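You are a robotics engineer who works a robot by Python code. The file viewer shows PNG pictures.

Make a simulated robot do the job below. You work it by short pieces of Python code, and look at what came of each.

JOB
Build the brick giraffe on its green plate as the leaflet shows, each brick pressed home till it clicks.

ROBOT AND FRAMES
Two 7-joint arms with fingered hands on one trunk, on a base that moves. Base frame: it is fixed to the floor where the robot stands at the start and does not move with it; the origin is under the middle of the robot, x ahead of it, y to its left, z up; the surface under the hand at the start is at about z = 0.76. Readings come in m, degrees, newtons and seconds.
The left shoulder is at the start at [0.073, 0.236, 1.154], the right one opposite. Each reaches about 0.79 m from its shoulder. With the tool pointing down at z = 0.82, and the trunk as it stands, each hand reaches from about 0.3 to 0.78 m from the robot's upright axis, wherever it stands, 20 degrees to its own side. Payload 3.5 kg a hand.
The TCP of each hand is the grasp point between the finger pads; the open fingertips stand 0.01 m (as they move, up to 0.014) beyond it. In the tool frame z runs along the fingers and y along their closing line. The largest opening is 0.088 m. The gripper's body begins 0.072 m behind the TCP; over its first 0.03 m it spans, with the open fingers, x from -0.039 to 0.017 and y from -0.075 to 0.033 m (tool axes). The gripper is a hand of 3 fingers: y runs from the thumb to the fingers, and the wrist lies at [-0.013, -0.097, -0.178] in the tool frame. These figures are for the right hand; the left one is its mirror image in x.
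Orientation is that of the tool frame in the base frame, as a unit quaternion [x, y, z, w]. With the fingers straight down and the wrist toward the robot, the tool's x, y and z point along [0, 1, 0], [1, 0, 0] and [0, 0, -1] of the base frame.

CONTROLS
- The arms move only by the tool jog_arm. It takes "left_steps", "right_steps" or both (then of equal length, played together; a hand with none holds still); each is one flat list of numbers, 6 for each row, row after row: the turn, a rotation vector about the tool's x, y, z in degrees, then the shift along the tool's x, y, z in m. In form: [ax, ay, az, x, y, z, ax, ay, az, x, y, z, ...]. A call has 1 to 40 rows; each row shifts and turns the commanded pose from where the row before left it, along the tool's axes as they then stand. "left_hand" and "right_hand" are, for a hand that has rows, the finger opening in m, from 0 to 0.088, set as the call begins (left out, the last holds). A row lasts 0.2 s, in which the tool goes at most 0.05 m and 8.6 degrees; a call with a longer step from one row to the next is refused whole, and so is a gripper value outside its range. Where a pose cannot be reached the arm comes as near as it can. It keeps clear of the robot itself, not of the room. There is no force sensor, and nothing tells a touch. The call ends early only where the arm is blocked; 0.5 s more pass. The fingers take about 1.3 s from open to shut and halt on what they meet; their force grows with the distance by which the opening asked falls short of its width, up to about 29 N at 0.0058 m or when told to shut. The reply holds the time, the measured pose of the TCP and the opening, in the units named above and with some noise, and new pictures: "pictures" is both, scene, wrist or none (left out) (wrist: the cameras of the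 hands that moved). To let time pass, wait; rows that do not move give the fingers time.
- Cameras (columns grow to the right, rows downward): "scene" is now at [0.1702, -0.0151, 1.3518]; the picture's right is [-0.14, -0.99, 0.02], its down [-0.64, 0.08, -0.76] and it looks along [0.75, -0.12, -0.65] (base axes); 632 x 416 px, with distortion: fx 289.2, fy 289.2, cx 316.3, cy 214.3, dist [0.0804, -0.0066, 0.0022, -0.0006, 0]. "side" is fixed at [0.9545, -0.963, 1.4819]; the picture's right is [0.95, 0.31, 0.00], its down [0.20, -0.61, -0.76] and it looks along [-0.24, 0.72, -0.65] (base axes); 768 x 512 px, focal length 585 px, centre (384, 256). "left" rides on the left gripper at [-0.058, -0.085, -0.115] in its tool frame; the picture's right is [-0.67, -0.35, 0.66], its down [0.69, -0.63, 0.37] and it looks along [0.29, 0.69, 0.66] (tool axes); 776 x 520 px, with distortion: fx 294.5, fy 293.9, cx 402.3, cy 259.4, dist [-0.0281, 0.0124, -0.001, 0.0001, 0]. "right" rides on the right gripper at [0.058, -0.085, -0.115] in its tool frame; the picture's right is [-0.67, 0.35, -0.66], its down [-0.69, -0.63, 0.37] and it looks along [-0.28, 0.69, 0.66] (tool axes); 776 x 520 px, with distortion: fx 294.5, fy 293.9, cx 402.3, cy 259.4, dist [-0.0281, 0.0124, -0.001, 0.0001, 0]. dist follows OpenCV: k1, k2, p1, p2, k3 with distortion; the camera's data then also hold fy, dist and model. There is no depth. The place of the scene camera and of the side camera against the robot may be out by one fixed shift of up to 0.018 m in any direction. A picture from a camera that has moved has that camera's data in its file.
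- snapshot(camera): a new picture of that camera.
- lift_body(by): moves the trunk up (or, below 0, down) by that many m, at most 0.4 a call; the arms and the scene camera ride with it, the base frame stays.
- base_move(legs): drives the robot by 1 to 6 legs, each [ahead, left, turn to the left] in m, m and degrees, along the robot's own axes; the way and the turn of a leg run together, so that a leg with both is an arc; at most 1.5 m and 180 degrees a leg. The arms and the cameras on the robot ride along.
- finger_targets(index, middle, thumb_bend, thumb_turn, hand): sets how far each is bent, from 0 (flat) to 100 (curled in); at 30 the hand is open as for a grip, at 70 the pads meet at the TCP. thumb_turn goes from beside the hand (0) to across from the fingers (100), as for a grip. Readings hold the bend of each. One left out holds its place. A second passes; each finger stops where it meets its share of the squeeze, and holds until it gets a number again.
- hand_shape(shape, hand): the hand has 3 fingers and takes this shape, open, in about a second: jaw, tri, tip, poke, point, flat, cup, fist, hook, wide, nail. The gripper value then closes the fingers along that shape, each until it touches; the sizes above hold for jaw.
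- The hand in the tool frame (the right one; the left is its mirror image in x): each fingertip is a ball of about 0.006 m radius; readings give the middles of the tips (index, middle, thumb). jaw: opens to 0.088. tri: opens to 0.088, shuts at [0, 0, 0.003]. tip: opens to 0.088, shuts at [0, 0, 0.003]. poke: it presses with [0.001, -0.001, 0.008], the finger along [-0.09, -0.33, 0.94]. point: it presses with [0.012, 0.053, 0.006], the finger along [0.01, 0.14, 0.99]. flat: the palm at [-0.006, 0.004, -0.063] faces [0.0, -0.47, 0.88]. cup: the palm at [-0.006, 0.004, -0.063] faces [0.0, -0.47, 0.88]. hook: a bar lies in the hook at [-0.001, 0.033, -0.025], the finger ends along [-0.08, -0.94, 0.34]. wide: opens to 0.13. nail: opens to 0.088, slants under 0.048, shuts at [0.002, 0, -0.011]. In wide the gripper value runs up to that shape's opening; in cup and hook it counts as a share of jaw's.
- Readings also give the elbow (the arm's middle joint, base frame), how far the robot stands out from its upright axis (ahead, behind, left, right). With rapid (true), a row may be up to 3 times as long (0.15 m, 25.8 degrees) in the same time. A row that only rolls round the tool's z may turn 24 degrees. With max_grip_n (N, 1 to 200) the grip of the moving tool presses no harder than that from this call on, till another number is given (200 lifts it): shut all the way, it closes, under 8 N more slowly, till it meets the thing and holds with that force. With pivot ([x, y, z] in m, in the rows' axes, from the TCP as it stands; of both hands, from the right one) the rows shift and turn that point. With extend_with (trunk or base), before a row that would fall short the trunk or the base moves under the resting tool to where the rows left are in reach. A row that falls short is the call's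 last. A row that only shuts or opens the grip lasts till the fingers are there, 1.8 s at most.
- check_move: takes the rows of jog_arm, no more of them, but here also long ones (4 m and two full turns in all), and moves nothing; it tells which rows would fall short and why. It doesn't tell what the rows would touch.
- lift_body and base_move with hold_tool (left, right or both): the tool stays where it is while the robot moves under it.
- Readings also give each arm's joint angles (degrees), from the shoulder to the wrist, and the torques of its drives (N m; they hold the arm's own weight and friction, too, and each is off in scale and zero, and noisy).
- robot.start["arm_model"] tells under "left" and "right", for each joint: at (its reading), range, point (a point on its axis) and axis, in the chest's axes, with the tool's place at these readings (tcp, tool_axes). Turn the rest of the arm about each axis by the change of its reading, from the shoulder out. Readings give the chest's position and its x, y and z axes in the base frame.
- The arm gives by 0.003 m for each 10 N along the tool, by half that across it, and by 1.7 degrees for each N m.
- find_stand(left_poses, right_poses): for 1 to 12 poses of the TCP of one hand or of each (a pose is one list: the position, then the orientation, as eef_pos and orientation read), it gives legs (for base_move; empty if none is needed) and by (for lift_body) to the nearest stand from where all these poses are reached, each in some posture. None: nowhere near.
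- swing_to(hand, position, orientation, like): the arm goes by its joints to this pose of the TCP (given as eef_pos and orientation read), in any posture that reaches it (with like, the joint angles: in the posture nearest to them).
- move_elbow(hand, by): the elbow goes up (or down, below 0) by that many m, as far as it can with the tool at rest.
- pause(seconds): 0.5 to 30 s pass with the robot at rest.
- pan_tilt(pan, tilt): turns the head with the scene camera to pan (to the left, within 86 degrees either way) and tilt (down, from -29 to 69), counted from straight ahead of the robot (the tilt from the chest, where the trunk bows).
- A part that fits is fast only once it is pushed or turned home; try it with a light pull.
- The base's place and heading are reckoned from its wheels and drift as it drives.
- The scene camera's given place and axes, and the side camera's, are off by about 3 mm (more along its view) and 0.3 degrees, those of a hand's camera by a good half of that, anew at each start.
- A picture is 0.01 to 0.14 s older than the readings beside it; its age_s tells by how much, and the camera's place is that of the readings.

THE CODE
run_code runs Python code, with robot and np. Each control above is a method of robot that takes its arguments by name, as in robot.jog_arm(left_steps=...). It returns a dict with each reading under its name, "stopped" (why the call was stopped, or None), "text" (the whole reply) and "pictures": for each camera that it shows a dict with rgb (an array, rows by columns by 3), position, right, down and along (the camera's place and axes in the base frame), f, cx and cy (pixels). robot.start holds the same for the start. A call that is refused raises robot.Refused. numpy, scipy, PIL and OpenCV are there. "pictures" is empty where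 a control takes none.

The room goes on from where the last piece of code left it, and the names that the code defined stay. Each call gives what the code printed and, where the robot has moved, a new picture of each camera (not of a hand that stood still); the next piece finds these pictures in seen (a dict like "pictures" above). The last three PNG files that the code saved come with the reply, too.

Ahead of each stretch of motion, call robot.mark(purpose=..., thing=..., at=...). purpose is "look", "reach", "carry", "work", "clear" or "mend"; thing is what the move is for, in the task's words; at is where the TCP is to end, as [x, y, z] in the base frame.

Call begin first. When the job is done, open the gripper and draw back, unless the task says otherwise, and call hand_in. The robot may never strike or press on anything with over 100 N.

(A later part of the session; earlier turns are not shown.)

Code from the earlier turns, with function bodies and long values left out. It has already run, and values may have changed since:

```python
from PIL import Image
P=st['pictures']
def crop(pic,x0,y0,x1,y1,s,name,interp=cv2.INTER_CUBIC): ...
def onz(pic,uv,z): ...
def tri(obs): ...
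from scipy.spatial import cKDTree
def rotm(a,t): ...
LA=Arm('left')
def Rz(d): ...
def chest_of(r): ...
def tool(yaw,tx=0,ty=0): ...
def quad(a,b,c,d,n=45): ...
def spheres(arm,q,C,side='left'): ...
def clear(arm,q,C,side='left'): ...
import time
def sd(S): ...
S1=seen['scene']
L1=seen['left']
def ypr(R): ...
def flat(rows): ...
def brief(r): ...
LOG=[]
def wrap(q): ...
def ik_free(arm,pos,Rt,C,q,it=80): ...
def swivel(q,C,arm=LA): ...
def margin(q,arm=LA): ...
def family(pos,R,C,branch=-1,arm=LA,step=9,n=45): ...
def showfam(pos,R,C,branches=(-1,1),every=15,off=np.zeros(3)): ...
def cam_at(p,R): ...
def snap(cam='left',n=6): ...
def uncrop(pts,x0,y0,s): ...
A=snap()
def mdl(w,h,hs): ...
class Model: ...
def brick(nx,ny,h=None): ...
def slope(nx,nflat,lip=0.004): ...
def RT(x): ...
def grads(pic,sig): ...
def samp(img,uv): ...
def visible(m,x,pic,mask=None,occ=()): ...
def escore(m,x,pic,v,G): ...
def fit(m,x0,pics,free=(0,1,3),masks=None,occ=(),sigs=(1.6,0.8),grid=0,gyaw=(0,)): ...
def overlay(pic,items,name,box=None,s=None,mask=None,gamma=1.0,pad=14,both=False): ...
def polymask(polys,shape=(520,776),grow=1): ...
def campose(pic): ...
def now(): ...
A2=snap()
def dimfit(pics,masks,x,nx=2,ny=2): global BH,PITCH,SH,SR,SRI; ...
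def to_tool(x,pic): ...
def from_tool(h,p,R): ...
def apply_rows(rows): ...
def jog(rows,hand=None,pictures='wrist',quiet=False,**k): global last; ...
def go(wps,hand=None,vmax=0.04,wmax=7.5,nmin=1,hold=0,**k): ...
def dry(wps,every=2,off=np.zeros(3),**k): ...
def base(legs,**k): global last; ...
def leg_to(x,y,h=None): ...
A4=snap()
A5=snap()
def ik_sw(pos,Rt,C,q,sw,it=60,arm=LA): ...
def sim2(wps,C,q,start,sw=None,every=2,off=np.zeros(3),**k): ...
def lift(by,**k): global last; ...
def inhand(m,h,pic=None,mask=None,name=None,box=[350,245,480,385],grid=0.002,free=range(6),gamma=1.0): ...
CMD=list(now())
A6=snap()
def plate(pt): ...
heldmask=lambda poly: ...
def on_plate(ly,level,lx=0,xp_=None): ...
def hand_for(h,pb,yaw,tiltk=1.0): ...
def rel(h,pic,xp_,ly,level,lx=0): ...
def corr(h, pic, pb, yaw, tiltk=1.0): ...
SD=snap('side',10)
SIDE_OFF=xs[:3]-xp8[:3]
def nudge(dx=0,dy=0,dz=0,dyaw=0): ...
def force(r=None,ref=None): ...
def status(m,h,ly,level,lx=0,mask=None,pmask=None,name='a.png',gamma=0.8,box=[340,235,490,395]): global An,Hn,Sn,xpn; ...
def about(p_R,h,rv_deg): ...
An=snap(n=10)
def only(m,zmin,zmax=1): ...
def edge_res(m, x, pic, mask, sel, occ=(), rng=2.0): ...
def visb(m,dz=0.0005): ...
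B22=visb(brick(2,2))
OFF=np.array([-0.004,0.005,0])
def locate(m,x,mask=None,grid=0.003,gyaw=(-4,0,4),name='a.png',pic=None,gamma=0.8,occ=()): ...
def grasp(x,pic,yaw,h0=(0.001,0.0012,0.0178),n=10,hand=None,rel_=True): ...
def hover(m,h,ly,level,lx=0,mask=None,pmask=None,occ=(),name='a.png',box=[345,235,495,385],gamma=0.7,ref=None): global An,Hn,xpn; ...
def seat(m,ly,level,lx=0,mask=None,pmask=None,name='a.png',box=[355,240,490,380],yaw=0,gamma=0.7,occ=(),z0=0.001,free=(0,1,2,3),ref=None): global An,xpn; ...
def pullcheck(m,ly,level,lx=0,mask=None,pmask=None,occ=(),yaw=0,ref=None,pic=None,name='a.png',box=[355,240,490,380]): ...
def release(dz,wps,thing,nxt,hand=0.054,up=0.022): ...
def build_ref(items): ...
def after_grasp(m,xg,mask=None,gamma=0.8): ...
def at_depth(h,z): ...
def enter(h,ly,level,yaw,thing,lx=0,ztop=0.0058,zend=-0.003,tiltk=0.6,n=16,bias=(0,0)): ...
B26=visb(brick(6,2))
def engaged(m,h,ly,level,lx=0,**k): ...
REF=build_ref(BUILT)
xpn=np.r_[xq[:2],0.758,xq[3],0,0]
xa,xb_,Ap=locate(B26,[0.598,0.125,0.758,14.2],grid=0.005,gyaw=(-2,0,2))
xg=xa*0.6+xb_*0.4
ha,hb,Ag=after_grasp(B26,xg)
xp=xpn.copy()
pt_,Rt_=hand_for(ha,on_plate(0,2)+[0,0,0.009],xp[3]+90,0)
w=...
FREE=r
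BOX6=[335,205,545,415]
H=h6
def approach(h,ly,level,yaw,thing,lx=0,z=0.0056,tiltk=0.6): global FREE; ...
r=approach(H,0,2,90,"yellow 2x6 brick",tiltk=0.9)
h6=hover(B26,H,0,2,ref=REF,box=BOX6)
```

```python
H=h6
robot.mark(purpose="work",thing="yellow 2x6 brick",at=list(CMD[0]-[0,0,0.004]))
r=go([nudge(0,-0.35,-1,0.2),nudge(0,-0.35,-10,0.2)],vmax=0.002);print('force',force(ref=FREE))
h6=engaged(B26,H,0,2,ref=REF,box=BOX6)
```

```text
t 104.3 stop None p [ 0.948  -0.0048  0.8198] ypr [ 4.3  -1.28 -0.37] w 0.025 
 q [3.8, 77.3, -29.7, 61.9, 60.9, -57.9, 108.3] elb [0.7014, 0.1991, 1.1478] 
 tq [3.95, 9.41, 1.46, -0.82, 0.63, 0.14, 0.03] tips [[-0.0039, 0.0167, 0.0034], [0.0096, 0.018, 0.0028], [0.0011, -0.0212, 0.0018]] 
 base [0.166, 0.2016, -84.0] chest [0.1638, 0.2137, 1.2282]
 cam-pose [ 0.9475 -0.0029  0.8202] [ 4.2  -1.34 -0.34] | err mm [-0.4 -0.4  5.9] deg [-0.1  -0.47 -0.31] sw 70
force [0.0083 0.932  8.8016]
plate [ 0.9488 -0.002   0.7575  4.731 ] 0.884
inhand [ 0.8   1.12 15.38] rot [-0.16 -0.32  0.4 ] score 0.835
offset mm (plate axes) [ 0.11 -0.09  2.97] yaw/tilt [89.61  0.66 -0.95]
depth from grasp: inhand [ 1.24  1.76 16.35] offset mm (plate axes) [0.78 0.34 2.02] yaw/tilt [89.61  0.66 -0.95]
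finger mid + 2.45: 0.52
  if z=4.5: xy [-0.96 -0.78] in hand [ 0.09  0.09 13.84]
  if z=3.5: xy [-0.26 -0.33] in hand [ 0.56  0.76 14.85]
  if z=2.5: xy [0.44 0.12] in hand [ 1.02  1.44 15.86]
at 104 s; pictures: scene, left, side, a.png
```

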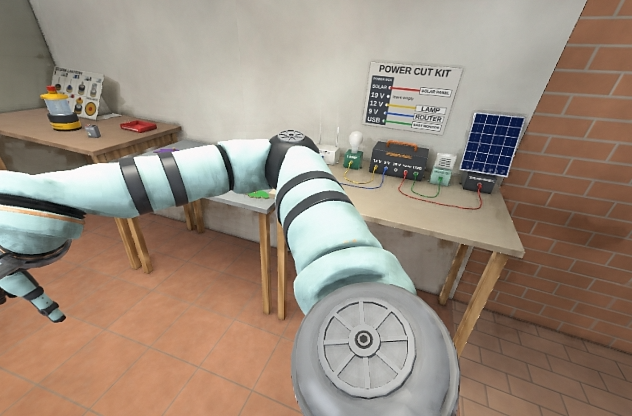

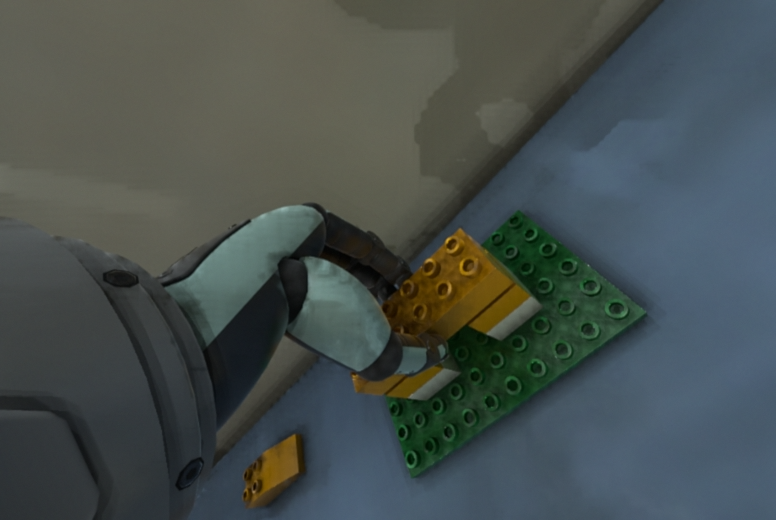

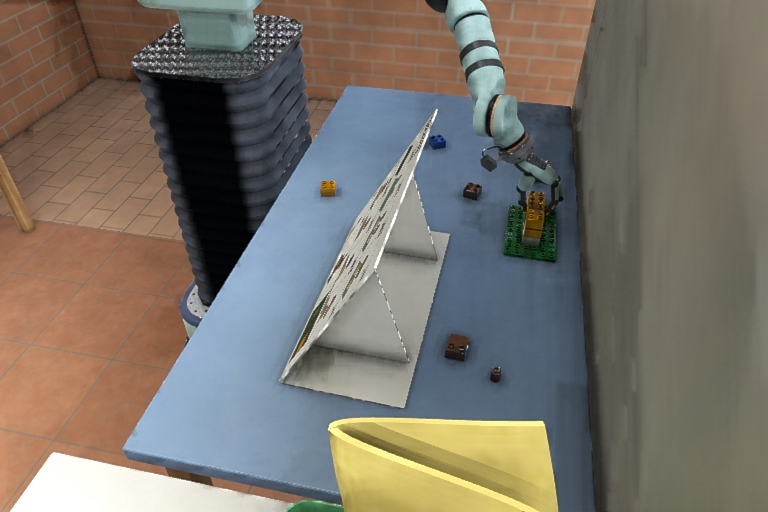

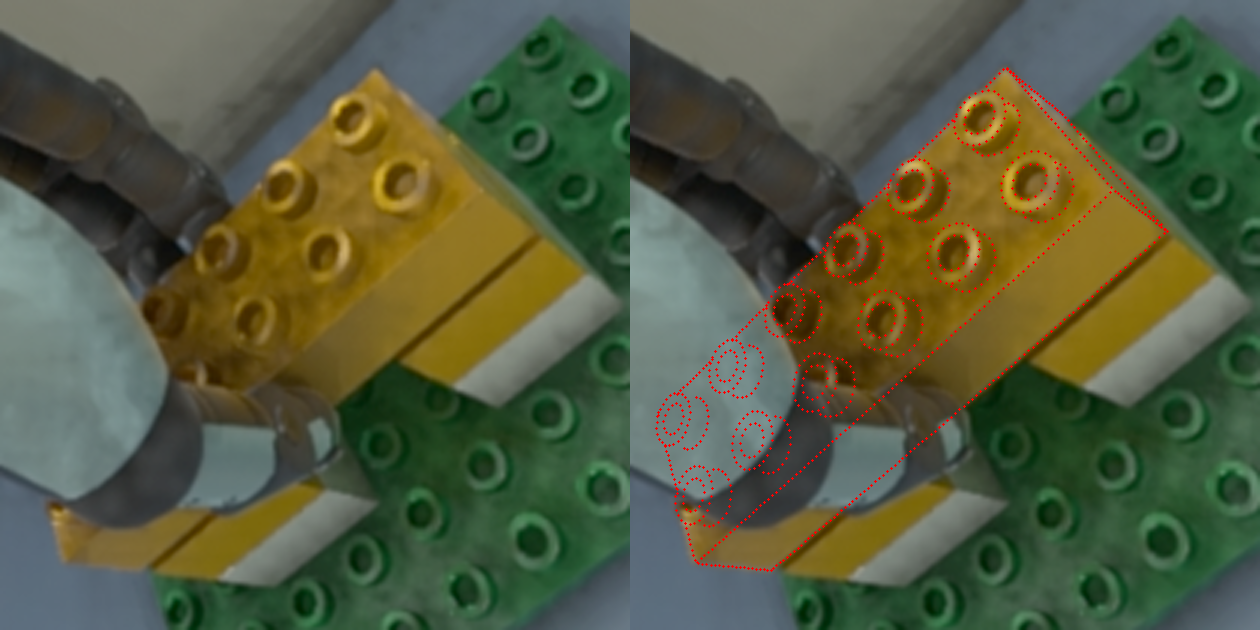

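```python
robot.mark(purpose="work",thing="yellow 2x6 brick",at=list(CMD[0]+[0,0,0.003]))
r=go([nudge(0,0,-13)],vmax=0.003,hand=0,max_grip_n=22)
print('force',force(ref=FREE))
x0=seat(B26,0,2,ref=REF,yaw=90,box=BOX6)
```

```text
t 105.7 stop None p [ 0.948  -0.0042  0.8144] ypr [ 4.38 -1.28 -0.54] w 0.0261 
 q [4.7, 75.7, -29.9, 59.8, 59.9, -56.9, 107.4] elb [0.6986, 0.193, 1.1413] 
 tq [1.48, 0.9, -1.47, 0.18, 1.62, 0.5, -0.14] tips [[-0.005, 0.0171, 0.0034], [0.0089, 0.018, 0.002], [-0.0001, -0.0199, 0.0019]] 
 base [0.166, 0.2016, -84.0] chest [0.1608, 0.2138, 1.2298]
 cam-pose [ 0.9464 -0.0031  0.8159] [ 4.28 -1.51 -0.56] | err mm [-1.6 -0.6 14.6] deg [-0.31 -0.65 -0.22] sw 71
force [-3.305   4.2624 27.0323]
plate [ 0.9481 -0.0024  0.7593  4.6123  0.      0.    ] 0.882
  top z [ 0.    0.   -0.35  0.    0.    0.  ] 0.794
  z+tilt [ 0.    0.   -0.24  0.    0.17 -0.65] 0.743
  free [ 0.04  0.   -0.22 -0.32  0.26 -0.56] 0.745
  in hand if seated [ 0.69  1.43 12.29]
at 106 s; pictures: scene, left, side, a.png
```

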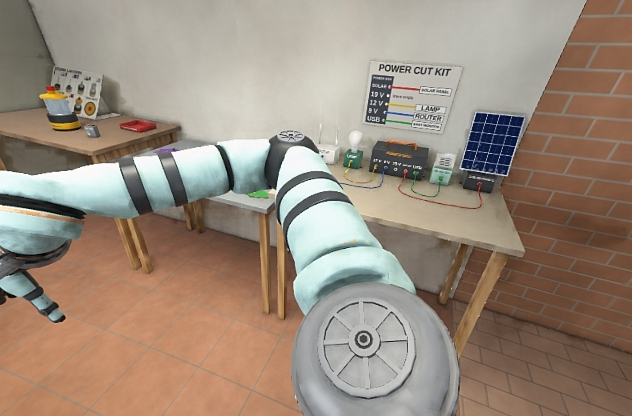

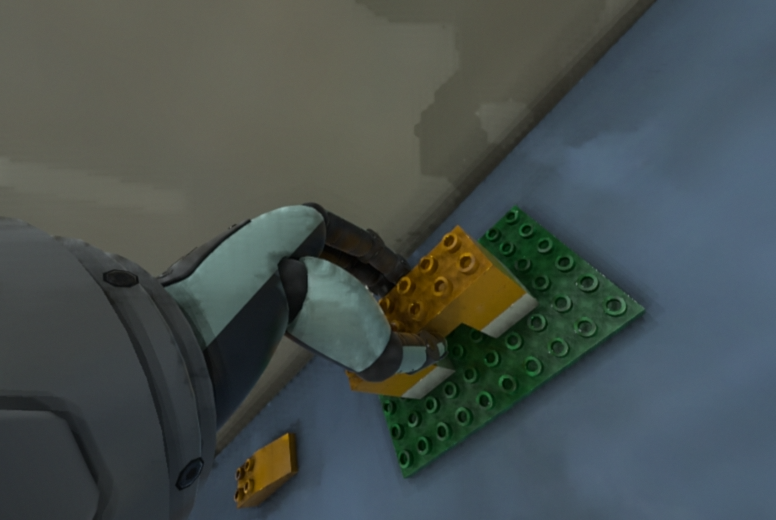

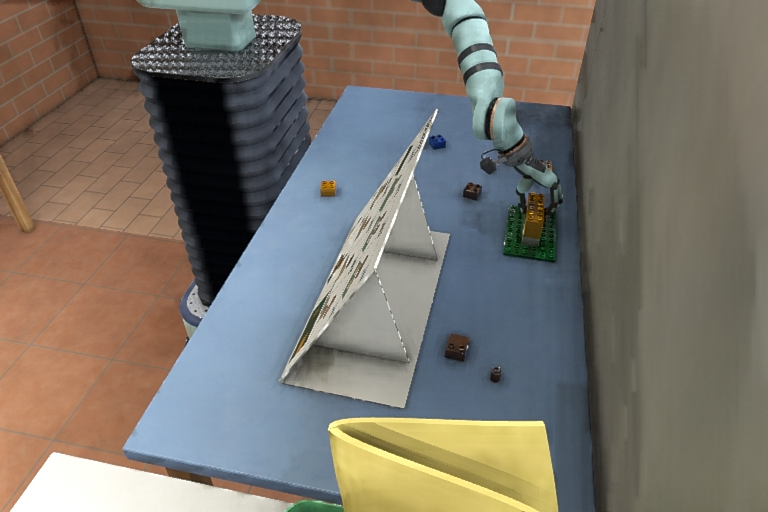

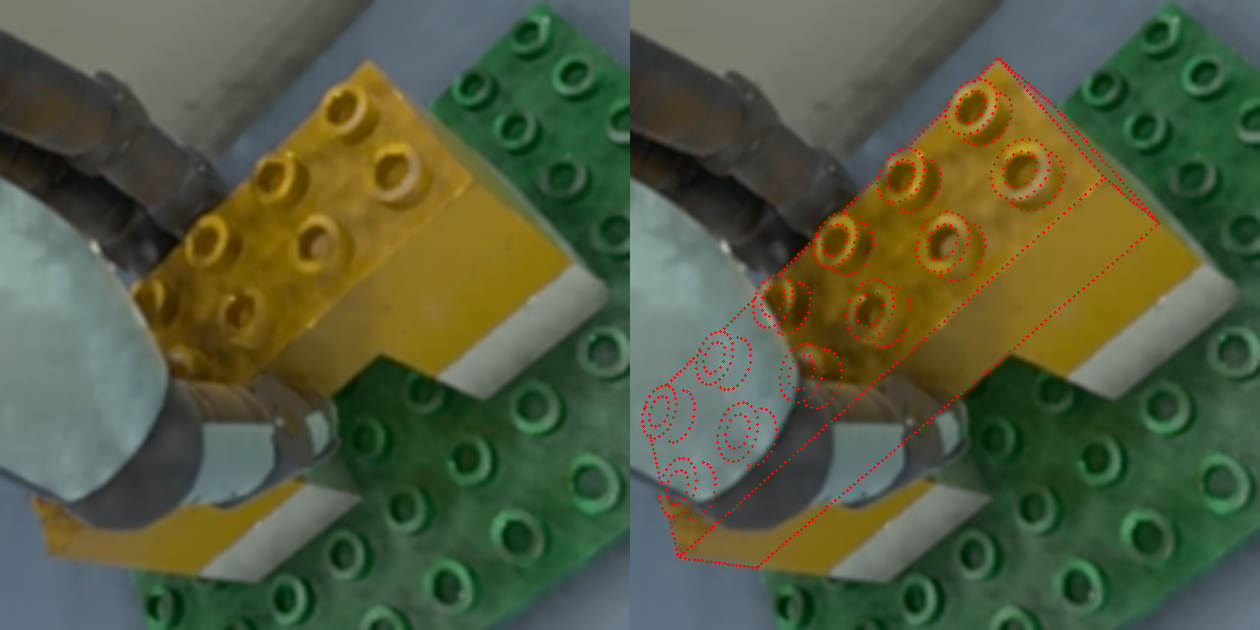

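```python
robot.mark(purpose="work",thing="yellow 2x6 brick",at=list(CMD[0]+[0,0,0.018]))
r=go([nudge(-0.5,0,18,0.3)],vmax=0.008,hand=0,max_grip_n=14)
xq=pullcheck(B26,0,2,ref=REF,yaw=90,box=BOX6)
Pl=[rr for rr in LOG if 'left' in rr['pictures']]
print(len(LOG))
```

```text
t 106.9 stop None p [ 0.9471 -0.0043  0.8185] ypr [ 4.79 -0.87 -0.44] w 0.0245 
 q [4.6, 77.6, -31.7, 61.9, 61.6, -57.5, 109.4] elb [0.7007, 0.195, 1.1505] 
 tq [5.57, 14.54, 3.33, -1.81, -0.28, 0.02, 0.1] tips [[-0.0033, 0.0171, 0.0033], [0.008, 0.0177, 0.0032], [-0.0003, -0.0212, 0.0019]] 
 base [0.1661, 0.2015, -84.0] chest [0.166, 0.2132, 1.2314]
 cam-pose [ 0.9478 -0.0034  0.8189] [ 4.86 -1.   -0.37] | err mm [ 0.3 -0.8 -0.4] deg [-0.16 -0.13  0.06] sw 69
plate rose mm 0.7 [ 0.9482 -0.0014  0.76    5.3038  0.6918  1.3796] 0.900
  top z [ 0.    0.   -0.25  0.    0.    0.  ] 0.860
  z+tilt [ 0.    0.   -0.14  0.    0.1  -0.49] 0.791
59
at 107 s; pictures: scene, right, left, side, a.png
```

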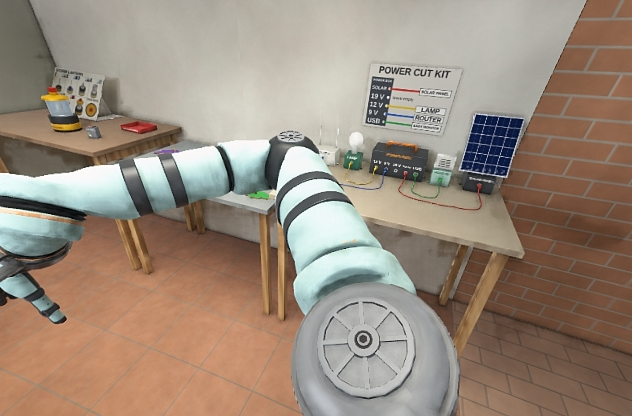

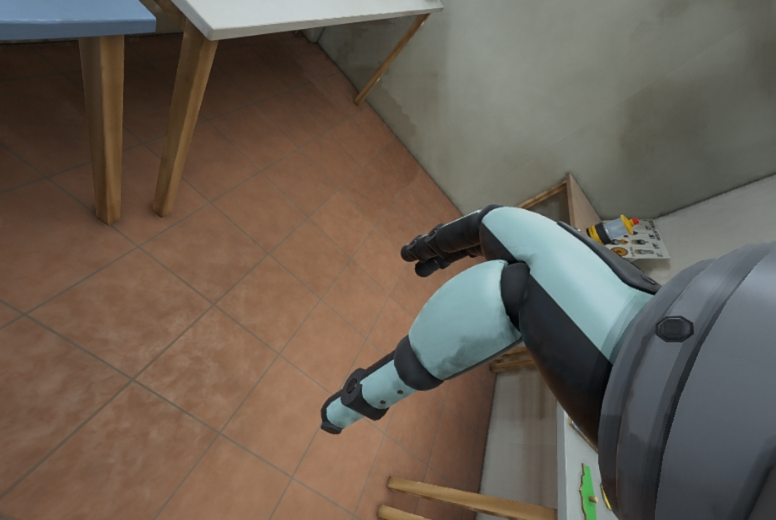

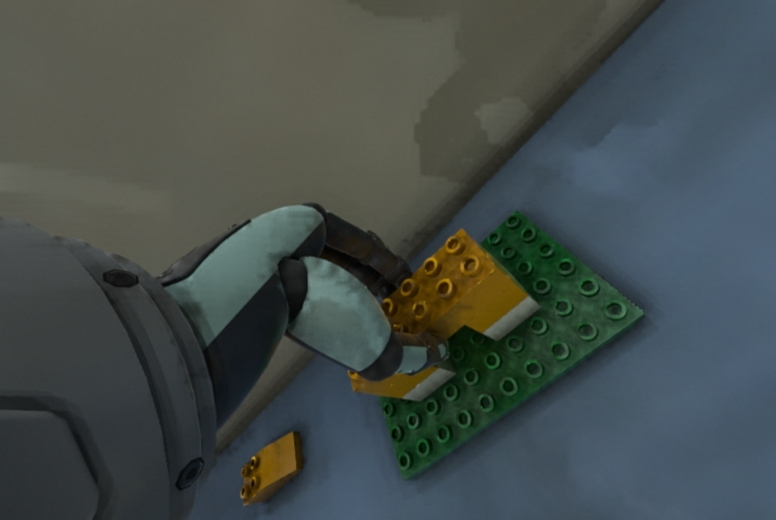

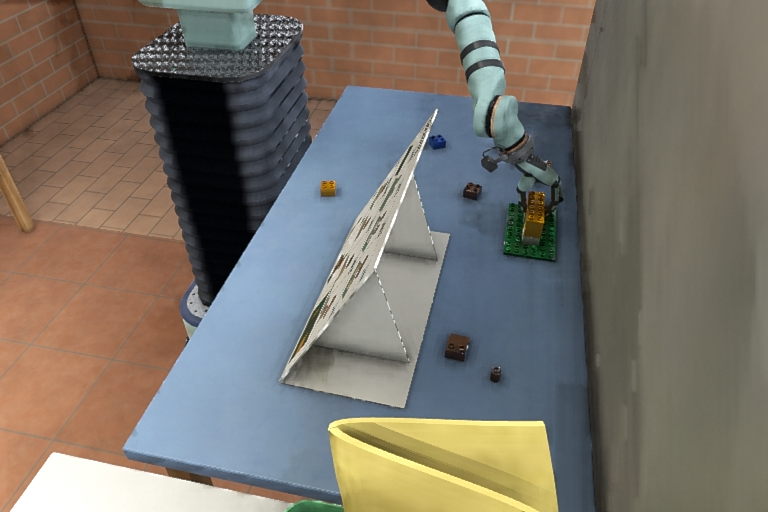

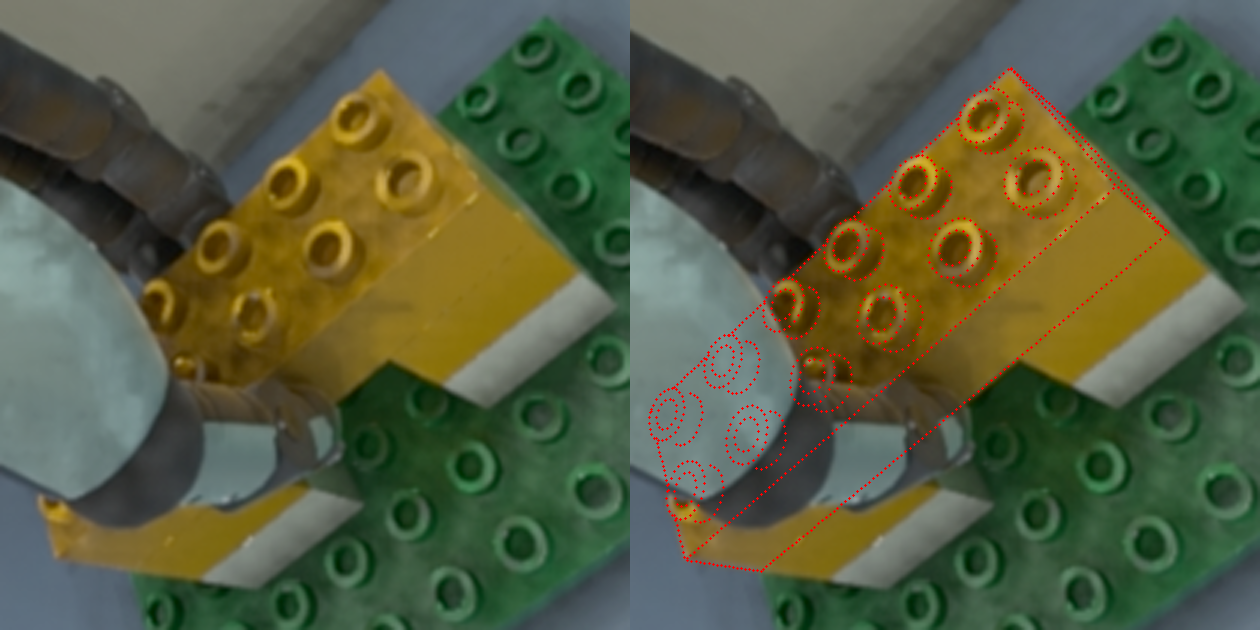

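```python
Image.fromarray(np.hstack([A4['rgb'],A5['rgb']])).save('a.png')
crop(A5,80,0,400,200,4,'b.png')
crop(S1,70,20,300,260,4,'c.png')
SL=visb(slope(3,1,0.006))
g=onz(P['side'],(457,345),0.775)
SDc=dict(SD);SDc['position']=SD['position']-SIDE_OFF
g=onz(SDc,(458,343),0.772)
for lip in (0.004,0.006,0.008):
    print(lip,fit(visb(slope(3,1,lip)),[g[0],g[1],0.758,90],SDc,grid=0.006,gyaw=np.arange(-15,25,5),sigs=(0.9,0.6)))
print('horn2',onz(SDc,(496,370.5),0.780),'leaflet TR/foot',onz(SDc,[(281,382),(405,407),(450,233)],0.76))
g=onz(A,(226,500),0.778);print('brown',fit(B22,[g[0],g[1],0.758,0],A,grid=0.01,gyaw=np.arange(0,90,8),sigs=(1.2,0.7)))
g=onz(A,(284,463),0.778);print('2x4',fit(brick(4,2),[g[0],g[1],0.758,0],A,grid=0.008,gyaw=np.arange(-30,30,6),sigs=(1.2,0.7)))
```

```text
0.004 (array([ 0.8756, -0.3437,  0.758 , 90.283 ,  0.    ,  0.    ]), np.float64(0.7613624459946772))
0.006 (array([ 0.8756, -0.3439,  0.758 , 90.3912,  0.    ,  0.    ]), np.float64(0.7777960459288461))
0.008 (array([ 0.8757, -0.344 ,  0.758 , 90.3238,  0.    ,  0.    ]), np.float64(0.7726924670878841))
horn2 [ 0.9441 -0.3871  0.78  ] leaflet TR/foot [[ 0.6368 -0.4946  0.76  ]
 [ 0.8289 -0.4788  0.76  ]
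 [ 0.7961 -0.0553  0.76  ]]
brown (array([ 0.9559, -0.5171,  0.758 , 32.0534,  0.    ,  0.    ]), np.float64(0.8022115420129823))
2x4 (array([  0.8227,  -0.5477,   0.758 , -21.7473,   0.    ,   0.    ]), np.float64(0.758838764439228))
at 107 s; pictures: a.png, b.png, c.png
```

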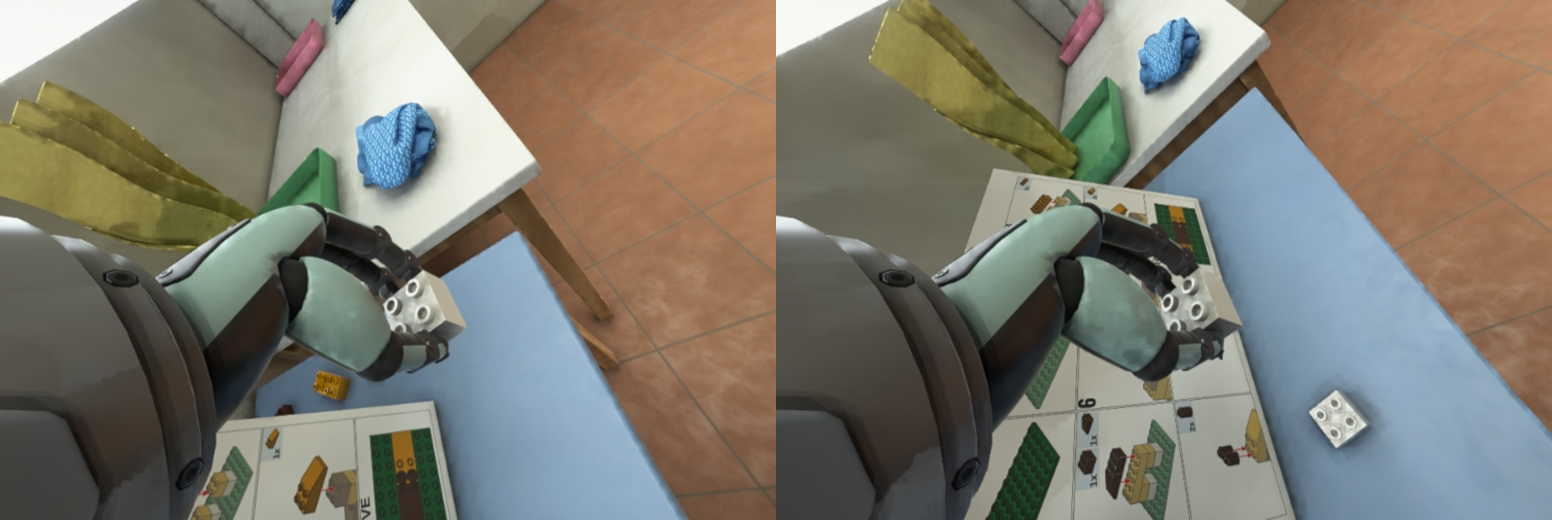

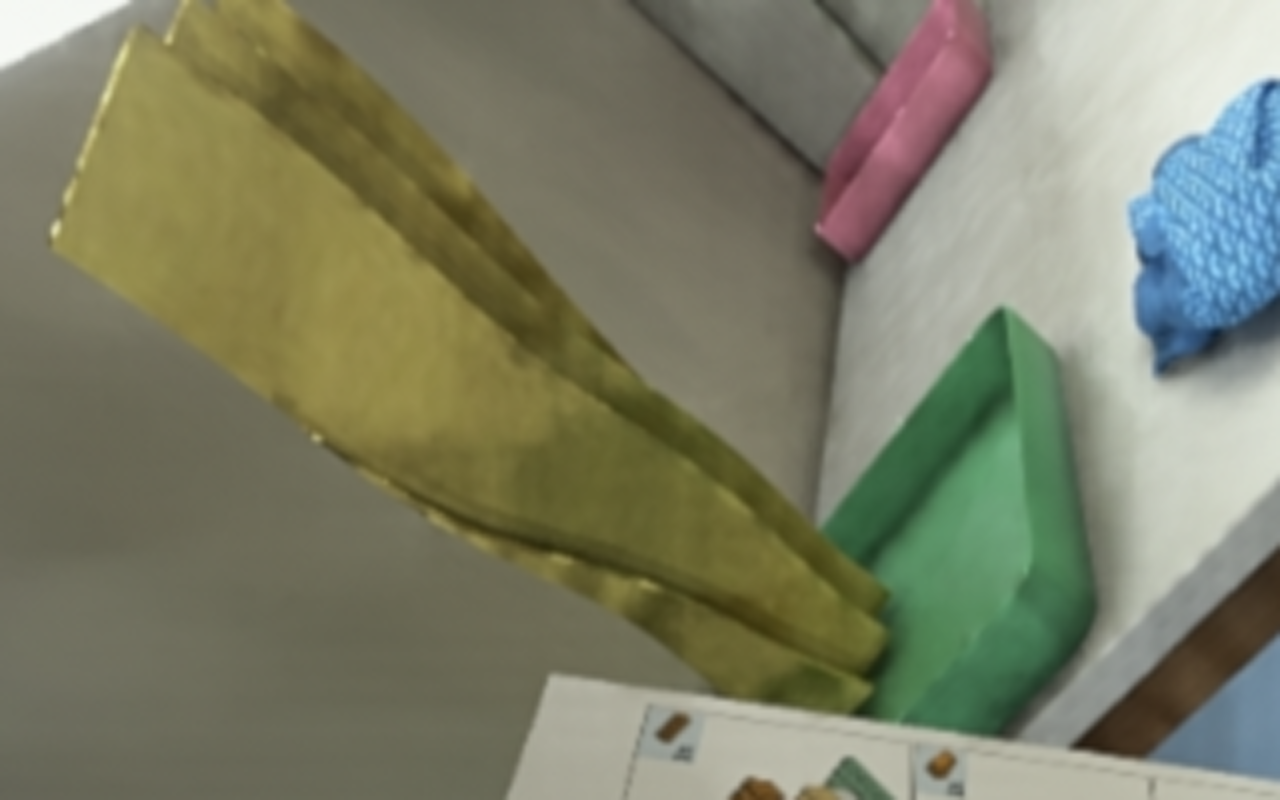

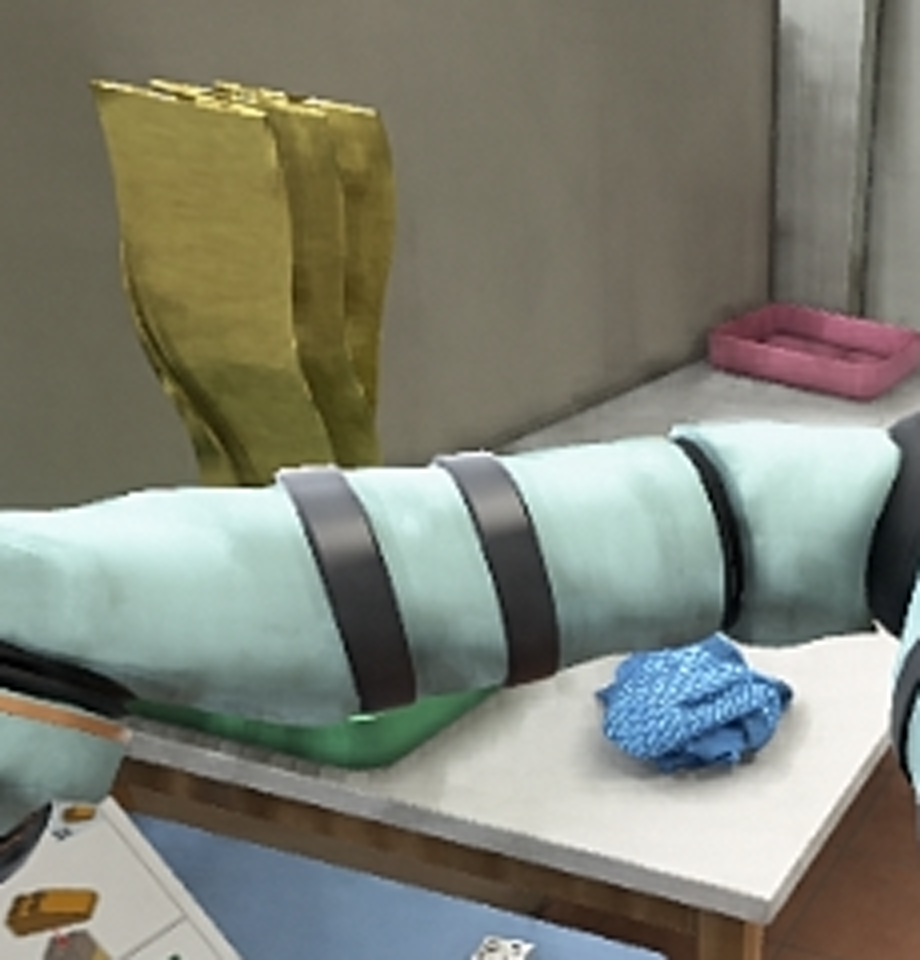

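```python
print('sheet top far',tri([(A5,(93.5,60)),(S1,(93.2,40.2)),(SDc,(544,422))]))
print('sheet top near',tri([(A5,(113.5,7)),(S1,(136.5,48.5)),(SDc,(330,426))]))
print('sheet mid',tri([(A5,(159,109)),(S1,(101,88))]))
print('sheet bottom',onz(A5,[(297,174),(301,160),(301,149)],0.80))
print('tub near corner',tri([(A5,(337,144)),(L1,(296,403))]),onz(A5,(353,152),0.793),onz(L1,(318,405),0.793),'far',onz(L1,(206,492),0.84),onz(L1,(206,492),0.83))
print('white table edge',onz(L1,[(471,308),(227,503),(315,75)],0.793))
print('leaflet TR',tri([(A5,(217.5,169)),(SDc,(375,269))]),'TL',tri([(SDc,(437,110)),(P['scene'],(299,154.7))]))
print('legs',onz(L1,[(586,417),(572,372)],0),onz(A4,[(617,365),(610,320)],0))
print('blue corner',onz(A4,(519,231),0.7585),onz(A5,(479,88),0.7585),onz(A2,(538,178),0.7585))
print('wall foot',onz(A6,[(630,10),(420,257),(300,365)],0.7585),onz(SDc,[(594,480),(585,300),(575,150)],0.7585))
```

```text
sheet top far (array([ 0.9814, -0.7887,  1.2299]), [array([-4.6, -0.4]), array([1.7, 1.8]), array([-1.8,  2.8])])
sheet top near (array([ 0.8827, -0.8233,  1.2301]), [array([-3. , -2.2]), array([0.5, 1.4]), array([1.4, 2. ])])
sheet mid (array([ 0.9782, -0.7664,  1.1195]), [array([ 0.7, -0.1]), array([-0.5, -0.3])])
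sheet bottom [[ 1.005  -0.8607  0.8   ]
 [ 0.9924 -0.9143  0.8   ]
 [ 1.002  -0.9795  0.8   ]]
tub near corner (array([ 0.7657, -0.7089,  0.8414]), [array([-0.1, -0. ]), array([ 0.1, -0. ])]) [ 0.7686 -0.7315  0.793 ] [ 0.7695 -0.7086  0.793 ] far [ 1.1044 -0.6638  0.84  ] [ 1.1304 -0.669   0.83  ]
white table edge [[ 0.415  -0.696   0.793 ]
 [ 1.1092 -0.6391  0.793 ]
 [ 0.5831 -2.2833  0.793 ]]
leaflet TR (array([ 0.7872, -0.4851,  1.0233]), [array([-0.2,  0.1]), array([-0.2,  0.1])]) TL (array([ 0.757 , -0.0655,  1.0266]), [array([ 0.6, -0.9]), array([0.4, 0.7])])
legs [[ 0.5162 -0.5896  0.    ]
 [ 0.4752 -0.7171  0.    ]] [[ 0.5069 -0.5905  0.    ]
 [ 0.4694 -0.7165  0.    ]]
blue corner [ 0.4742 -0.6516  0.7585] [ 0.4785 -0.6546  0.7585] [ 0.4773 -0.6533  0.7585]
wall foot [[ 1.0665 -0.1995  0.7585]
 [ 1.0145  0.0602  0.7585]
 [ 1.0105  0.265   0.7585]] [[ 1.0978 -0.5091  0.7585]
 [ 1.065  -0.1655  0.7585]
 [ 1.0088  0.3609  0.7585]]
at 107 s; pictures: none, as the robot has not moved
```

```python
TL=np.array([0.757,-0.065,1.028]);TR=np.array([0.788,-0.486,1.026]);BL=np.array([0.606,-0.073,0.76]);BR=np.array([0.638,-0.496,0.76])
FL=np.array([0.797,-0.055,0.763]);FR=np.array([0.829,-0.479,0.763])
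def rib(f):
    t=TL+(TR-TL)*f;b=BL+(BR-BL)*f;e=FL+(FR-FL)*f-[0.008,0,0]
    return quad(b,e,t,t,30)
LEAF=np.vstack([quad(TL,TR,BR,BL,70),quad(BL,BR,FR,FL),rib(0.2),rib(0.8)])
OTHER=np.vstack([quad([0.76,-0.70,0.845],[1.11,-0.66,0.845],[1.11,-0.66,0.79],[0.76,-0.70,0.79],30),quad([0.76,-0.70,0.845],[1.11,-0.66,0.845],[1.14,-1.0,0.845],[0.79,-1.04,0.845],30),
  quad([0.87,-0.80,1.24],[0.99,-0.755,1.24],[1.02,-0.755,0.85],[0.9,-0.82,0.85],30),quad([0.415,-0.696,0.793],[1.11,-0.639,0.793],[1.13,-0.9,0.793],[0.44,-0.95,0.793],40)])
leafT=cKDTree(np.vstack([LEAF,OTHER]))
def wall_d(X): return ((1.038-0.108*X[:,1])-X[:,0])*0.994
b8=np.array([0.166,0.2016]);C8=chest_of(LOG[[i for i,rr in enumerate(LOG) if abs(rr['clock']-47.7)<0.06][0]])
def chest2(x,y,h,lift):
    k=lift/0.08;pitch=max(0,8.21+(3.63-8.21)*k);ah=0.0178+(-0.0119-0.0178)*(8.21-pitch)/4.58
    return (Rz(h)@rotm([0,1,0],np.radians(pitch)),np.array([x,y,1.1483+lift])+Rz(h)@[ah,0,0])
print(chest2(0.166,0.2016,-84,0.08),C8)
def stand(y,lift,d=0.215,h=-84): return chest2(0.405-0.107*y-d,y,h,lift)
def bestfam(pos,R,C,branch=-1,mmin=6):
    f=family(np.array(pos),R,C,branch,step=12,n=34);out=[]
    for s,q in f:
        if margin(q)>=mmin and -100<s<130:
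            dl,dw=clear(LA,q,C);out.append((min(dl,dw+0.01),s,q))
    return out
t=time.time()
for ys in (-0.44,-0.36,-0.28):
    for lf in (0.0,0.08):
        C=stand(ys,lf)
        for ty in (0,20):
            for br in (-1,1):
                o=bestfam([0.8756,-0.35,0.772],tool(180,0,ty),C,br)
                if o:
                    b=max(o,key=lambda a:a[0]);ok=[round(a[1]) for a in o if a[0]>0.02]
                    print(ys,lf,ty,br,'clr %.3f sw %.0f'%b[:2],np.round(b[2]),'ok sw',ok[:1],ok[-1:])
print(time.time()-t)
```

```text
(array([[ 0.1043,  0.9945,  0.0066],
       [-0.9925,  0.1045, -0.063 ],
       [-0.0633,  0.    ,  0.998 ]]), array([0.1648, 0.2134, 1.2283])) (array([[ 0.1043,  0.9945,  0.0067],
       [-0.9925,  0.1046, -0.0628],
       [-0.0631, -0.0001,  0.998 ]]), array([0.1648, 0.2135, 1.2286]))
-0.44 0.0 0 -1 clr 0.020 sw -6 [ -19.   96.  -69.   59. -155.  -89. -164.] ok sw [] []
-0.44 0.0 0 1 clr 0.020 sw 37 [-49.  79.  -2.  58. -73.  99. -20.] ok sw [] []
-0.44 0.0 20 -1 clr -0.034 sw 78 [ -43.   57.   32.   50.  157. -125. -135.] ok sw [] []
-0.44 0.0 20 1 clr 0.019 sw 24 [-48.  79. -15.  49. -50. 103. -48.] ok sw [] []
-0.44 0.08 0 -1 clr 0.020 sw -16 [   7.   80. -107.   40. -141.  -92. -164.] ok sw [] []
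-0.44 0.08 0 1 clr 0.020 sw -36 [  17.   76. -135.   40.    1.   96.  -48.] ok sw [] []
-0.44 0.08 20 -1 clr -0.011 sw 71 [ -24.   60.    5.   24.  157. -118. -151.] ok sw [] []
-0.44 0.08 20 1 clr 0.009 sw -3 [-13.  72. -76.  25. -26. 108. -59.] ok sw [] []
-0.36 0.0 0 -1 clr 0.020 sw -4 [  20.   98. -104.   61. -152.  -89. -158.] ok sw [] []
-0.36 0.0 0 1 clr 0.020 sw -4 [  20.   98. -105.   61.  -24.   89.  -31.] ok sw [] []
-0.36 0.0 20 -1 clr 0.019 sw 13 [ -33.   90.  -38.   55. -154.  -95. -166.] ok sw [] []
-0.36 0.0 20 1 clr 0.019 sw 32 [-42.  83. -13.  55. -50.  98. -36.] ok sw [] []
-0.36 0.08 0 -1 clr 0.020 sw -11 [  20.   78. -116.   38. -140.  -94. -156.] ok sw [] []
-0.36 0.08 0 1 clr 0.020 sw -24 [  26.   76. -134.   38.   -5.   96.  -37.] ok sw [] []
-0.36 0.08 20 -1 clr 0.019 sw 16 [  -7.   76.  -65.   33. -153. -101. -163.] ok sw [] []
-0.36 0.08 20 1 clr 0.019 sw -25 [  12.   75. -121.   32.    3.  105.  -59.] ok sw [] []
-0.28 0.0 0 -1 clr 0.020 sw 5 [  37.   95. -113.   56. -155.  -92. -147.] ok sw [] []
-0.28 0.0 0 1 clr 0.020 sw 42 [-15.  88. -29.  55. -68. 100.  -7.] ok sw [] []
-0.28 0.0 20 -1 clr 0.019 sw 22 [ -17.   92.  -45.   55. -158.  -94. -157.] ok sw [] []
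-0.28 0.0 20 1 clr 0.019 sw -1 [  20.   96. -102.   56.  -13.   95.  -45.] ok sw [] []
-0.28 0.08 0 -1 clr 0.009 sw 12 [  22.   72.  -97.   24. -154. -104. -138.] ok sw [] []
-0.28 0.08 0 1 clr 0.009 sw 12 [ 22.  72. -97.  24. -40. 104. -24.] ok sw [] []
-0.28 0.08 20 -1 clr 0.012 sw 0 [  15.   74. -101.   27. -131. -103. -160.] ok sw [] []
-0.28 0.08 20 1 clr 0.012 sw 0 [  15.   74. -101.   27.  -16.  103.  -44.] ok sw [] []
2.7615649700164795
at 107 s; pictures: none, as the robot has not moved
```

```python
LEAFW=np.vstack([quad(TL,TR,BR,BL,70),rib(0.2),rib(0.8)])
leafT=cKDTree(np.vstack([LEAFW,OTHER]))
def clear3(q,C):
    S=spheres(LA,q,C);d=leafT.query(S[:,:3])[0]-S[:,3];w=wall_d(S[:,:3])-S[:,3]
    return d[:20].min(),d[20:].min(),w.min()
def scan(pos,yaws,yss,lfs,tys=(0,),txs=(0,),top=12,brs=(-1,1),mmin=8):
    res=[]
    for ys in yss:
      for lf in lfs:
        C=stand(ys,lf)
        for yaw in yaws:
          for ty in tys:
           for tx in txs:
            for br in brs:
                f=[(min(clear3(q,C)[0],clear3(q,C)[2]+0.01),s,q) for s,q in family(np.array(pos),tool(yaw,tx,ty),C,br,step=12,n=34) if margin(q)>=mmin and -130<s<130]
                if f:
                    b=max(f,key=lambda a:a[0]);ok=[round(a[1]) for a in f if a[0]>0.025]
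                    res.append((b[0],'y %.2f lift %.2f yaw %d ty %d tx %d br %d clr %.3f sw %.0f'%(ys,lf,yaw,ty,tx,br,b[0],b[1]),np.round(b[2]),np.round(clear3(b[2],C),3),ok[:1]+ok[-1:]))
    res.sort(key=lambda a:-a[0])
    for r_ in res[:top]:print(*r_[1:])
t=time.time()
print('slope');scan([0.8756,-0.35,0.772],[180],(-0.44,-0.38,-0.32,-0.26,-0.2),(-0.04,0.0,0.04),(-15,0,15,30),brs=(-1,),top=14)
print('slope br+');scan([0.8756,-0.35,0.772],[180],(-0.44,-0.38,-0.32,-0.26,-0.2),(-0.04,0.0,0.04),(-15,0,15,30),brs=(1,),top=8)
print('brown');scan([0.956,-0.517,0.774],[32,-58],(-0.44,-0.38,-0.32),(-0.04,0.0,0.04,0.08),(0,),brs=(-1,),top=10)
print('horn');scan([0.944,-0.387,0.772],[90,60,30,0,-60,-90,-120],(-0.44,-0.38,-0.3),(-0.04,0.0,0.04),(0,),brs=(-1,),top=14)
print(time.time()-t)
```

```text
slope
y -0.38 lift 0.00 yaw 180 ty 0 tx 0 br -1 clr 0.045 sw -2 [   3.   98.  -86.   61. -155.  -88. -158.] [0.045 0.032 0.059] [-10, -2]
y -0.38 lift 0.04 yaw 180 ty 0 tx 0 br -1 clr 0.044 sw -3 [  11.   90.  -97.   52. -154.  -89. -158.] [0.044 0.032 0.059] [-17, -3]
y -0.32 lift 0.00 yaw 180 ty 0 tx 0 br -1 clr 0.042 sw 3 [  25.   97. -104.   59. -156.  -90. -152.] [0.042 0.032 0.059] [-8, 3]
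y -0.38 lift -0.04 yaw 180 ty 0 tx 0 br -1 clr 0.041 sw -3 [ -23.  105.  -60.   66. -154.  -90. -159.] [0.041 0.032 0.059] [-9, -2]
y -0.32 lift 0.00 yaw 180 ty 15 tx 0 br -1 clr 0.040 sw 8 [ -10.   96.  -65.   58. -150.  -92. -163.] [0.04  0.038 0.054] [8, 12]
y -0.32 lift -0.04 yaw 180 ty 0 tx 0 br -1 clr 0.039 sw 2 [  25.  105. -102.   66. -156.  -91. -152.] [0.039 0.032 0.059] [-4, 2]
y -0.32 lift 0.04 yaw 180 ty 0 tx 0 br -1 clr 0.038 sw 2 [  24.   88. -106.   49. -153.  -91. -151.] [0.038 0.032 0.059] [-14, 2]
y -0.44 lift 0.00 yaw 180 ty -15 tx 0 br -1 clr 0.038 sw -18 [  28.   95. -125.   61. -155.  -86. -157.] [0.038 0.026 0.064] [-22, -18]
y -0.32 lift 0.04 yaw 180 ty 15 tx 0 br -1 clr 0.038 sw 5 [   5.   89.  -84.   49. -147.  -93. -163.] [0.038 0.038 0.054] [5, 10]
y -0.44 lift 0.04 yaw 180 ty -15 tx 0 br -1 clr 0.037 sw -16 [  21.   88. -118.   53. -155.  -87. -153.] [0.037 0.026 0.064] [-26, -16]
y -0.32 lift -0.04 yaw 180 ty 15 tx 0 br -1 clr 0.037 sw 6 [ -36.  101.  -39.   63. -148.  -94. -163.] [0.037 0.038 0.054] [6, 14]
y -0.26 lift 0.00 yaw 180 ty 15 tx 0 br -1 clr 0.036 sw 5 [  25.   95. -101.   55. -144.  -93. -160.] [0.036 0.038 0.054] [-2, 15]
y -0.38 lift 0.00 yaw 180 ty -15 tx 0 br -1 clr 0.036 sw -12 [  43.   94. -133.   59. -156.  -88. -149.] [0.036 0.026 0.064] [-12, -12]
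y -0.26 lift -0.04 yaw 180 ty 15 tx 0 br -1 clr 0.035 sw 5 [  26.  104. -100.   63. -144.  -94. -161.] [0.035 0.038 0.054] [-1, 16]
slope br+
y -0.38 lift 0.00 yaw 180 ty 0 tx 0 br 1 clr 0.045 sw -2 [  3.  98. -87.  61. -27.  88. -30.] [0.045 0.032 0.059] [-18, 39]
y -0.44 lift 0.00 yaw 180 ty 0 tx 0 br 1 clr 0.044 sw -7 [-18.  97. -71.  59. -27.  89. -37.] [0.044 0.032 0.059] [-30, 30]
y -0.38 lift 0.04 yaw 180 ty 0 tx 0 br 1 clr 0.044 sw 2 [  5.  90. -88.  52. -30.  89. -28.] [0.044 0.032 0.059] [-22, 39]
y -0.44 lift 0.04 yaw 180 ty 0 tx 0 br 1 clr 0.043 sw -4 [ -8.  90. -80.  52. -29.  89. -34.] [0.043 0.032 0.059] [-33, 36]
y -0.32 lift 0.00 yaw 180 ty 0 tx 0 br 1 clr 0.042 sw 3 [  25.   97. -104.   59.  -29.   90.  -25.] [0.042 0.032 0.059] [-8, 39]
y -0.38 lift -0.04 yaw 180 ty 0 tx 0 br 1 clr 0.041 sw -3 [-23. 105. -60.  66. -27.  90. -32.] [0.041 0.032 0.059] [-13, 35]
y -0.44 lift 0.00 yaw 180 ty -15 tx 0 br 1 clr 0.041 sw -3 [ -3.  97. -81.  61. -40.  87. -18.] [0.041 0.026 0.064] [-23, 35]
y -0.38 lift 0.00 yaw 180 ty 15 tx 0 br 1 clr 0.041 sw -6 [-11.  96. -77.  57. -17.  94. -50.] [0.041 0.038 0.054] [-28, 29]
brown
y -0.44 lift 0.00 yaw 32 ty 0 tx 0 br -1 clr 0.077 sw -87 [ 72.  37. 138.  94. -49. -40.  -7.] [0.077 0.057 0.084] [-125, 18]
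y -0.44 lift 0.04 yaw 32 ty 0 tx 0 br -1 clr 0.071 sw -94 [ 63.  31. 137.  87. -50. -40.   4.] [0.071 0.057 0.084] [-127, 19]
y -0.38 lift 0.00 yaw 32 ty 0 tx 0 br -1 clr 0.065 sw -93 [ 71.  30. 131.  89. -60. -43.  15.] [0.065 0.057 0.084] [-124, -93]
y -0.44 lift 0.08 yaw 32 ty 0 tx 0 br -1 clr 0.064 sw -94 [ 57.  30. 139.  78. -57. -34.  12.] [0.064 0.057 0.084] [-126, 19]
y -0.38 lift 0.04 yaw 32 ty 0 tx 0 br -1 clr 0.059 sw -91 [ 66.  30. 134.  81. -67. -37.  22.] [0.059 0.057 0.084] [-123, -91]
y -0.32 lift -0.04 yaw 32 ty 0 tx 0 br -1 clr 0.058 sw -78 [ 86.  36. 133.  87. -82. -35.  21.] [0.058 0.057 0.084] [-126, -71]
y -0.32 lift 0.00 yaw 32 ty 0 tx 0 br -1 clr 0.051 sw -76 [ 80.  35. 138.  80. -89. -31.  30.] [0.051 0.057 0.084] [-125, -76]
y -0.38 lift 0.08 yaw 32 ty 0 tx 0 br -1 clr 0.049 sw -88 [ 61.  30. 138.  71. -78. -32.  33.] [0.049 0.057 0.084] [-130, -88]
y -0.32 lift 0.04 yaw 32 ty 0 tx 0 br -1 clr 0.042 sw -80 [ 71.  32. 139.  71. -94. -32.  42.] [0.042 0.057 0.084] [-118, -80]
y -0.44 lift 0.04 yaw -58 ty 0 tx 0 br -1 clr 0.039 sw 1 [   7.  100.  -91.   77.  -85.  -37. -132.] [0.039 0.074 0.1  ] [-13, 38]
horn
y -0.44 lift 0.00 yaw 90 ty 0 tx 0 br -1 clr 0.048 sw -103 [ 55.  45. 135.  78. -79. -68.  81.] [0.048 0.102 0.06 ] [-129, 15]
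y -0.30 lift 0.00 yaw -90 ty 0 tx 0 br -1 clr 0.044 sw -1 [   3.  100.  -85.   64. -113.  -61. -116.] [0.044 0.103 0.067] [-14, 29]
y -0.30 lift 0.04 yaw -90 ty 0 tx 0 br -1 clr 0.044 sw -1 [  12.   92.  -97.   56. -112.  -60. -116.] [0.044 0.103 0.067] [-19, 29]
y -0.38 lift 0.04 yaw -90 ty 0 tx 0 br -1 clr 0.043 sw -7 [  -9.   91.  -82.   55. -108.  -68. -119.] [0.043 0.103 0.067] [-34, 28]
y -0.44 lift 0.04 yaw 90 ty 0 tx 0 br -1 clr 0.043 sw 8 [ 21.  97. -97.  72. 129. -57. 161.] [0.043 0.102 0.06 ] [-118, 13]
y -0.38 lift 0.00 yaw -90 ty 0 tx 0 br -1 clr 0.043 sw -6 [ -26.   97.  -62.   62. -109.  -68. -119.] [0.043 0.103 0.067] [-31, 29]
y -0.38 lift -0.04 yaw 90 ty 0 tx 0 br -1 clr 0.041 sw -90 [ 70.  50. 135.  81. -94. -65.  85.] [0.041 0.102 0.06 ] [-126, 16]
y -0.30 lift -0.04 yaw -90 ty 0 tx 0 br -1 clr 0.040 sw -4 [ -17.  107.  -67.   70. -109.  -64. -116.] [0.04  0.103 0.067] [-11, 10]
y -0.38 lift -0.04 yaw -90 ty 0 tx 0 br -1 clr 0.038 sw -8 [ -53.  100.  -36.   66. -108.  -71. -119.] [0.038 0.103 0.067] [-29, -8]
y -0.38 lift 0.04 yaw 90 ty 0 tx 0 br -1 clr 0.038 sw 10 [  41.   92. -114.   67.  134.  -63.  163.] [0.038 0.102 0.06 ] [2, 10]
y -0.38 lift 0.00 yaw 90 ty 0 tx 0 br -1 clr 0.037 sw 10 [  54.  101. -125.   75.  133.  -62.  162.] [0.037 0.102 0.06 ] [-100, 12]
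y -0.44 lift -0.04 yaw 90 ty 0 tx 0 br -1 clr 0.037 sw 3 [  5. 113. -81.  85. 133. -55. 155.] [0.037 0.102 0.06 ] [-4, 8]
y -0.44 lift 0.04 yaw -90 ty 0 tx 0 br -1 clr 0.037 sw -12 [ -21.   87.  -75.   50. -105.  -75. -119.] [0.037 0.103 0.067] [-41, 22]
y -0.38 lift 0.04 yaw -60 ty 0 tx 0 br -1 clr 0.037 sw -10 [  -8.   98.  -85.   75.  -83.  -49. -129.] [0.037 0.05  0.099] [-24, 25]
40.36860489845276
at 107 s; pictures: none, as the robot has not moved
```

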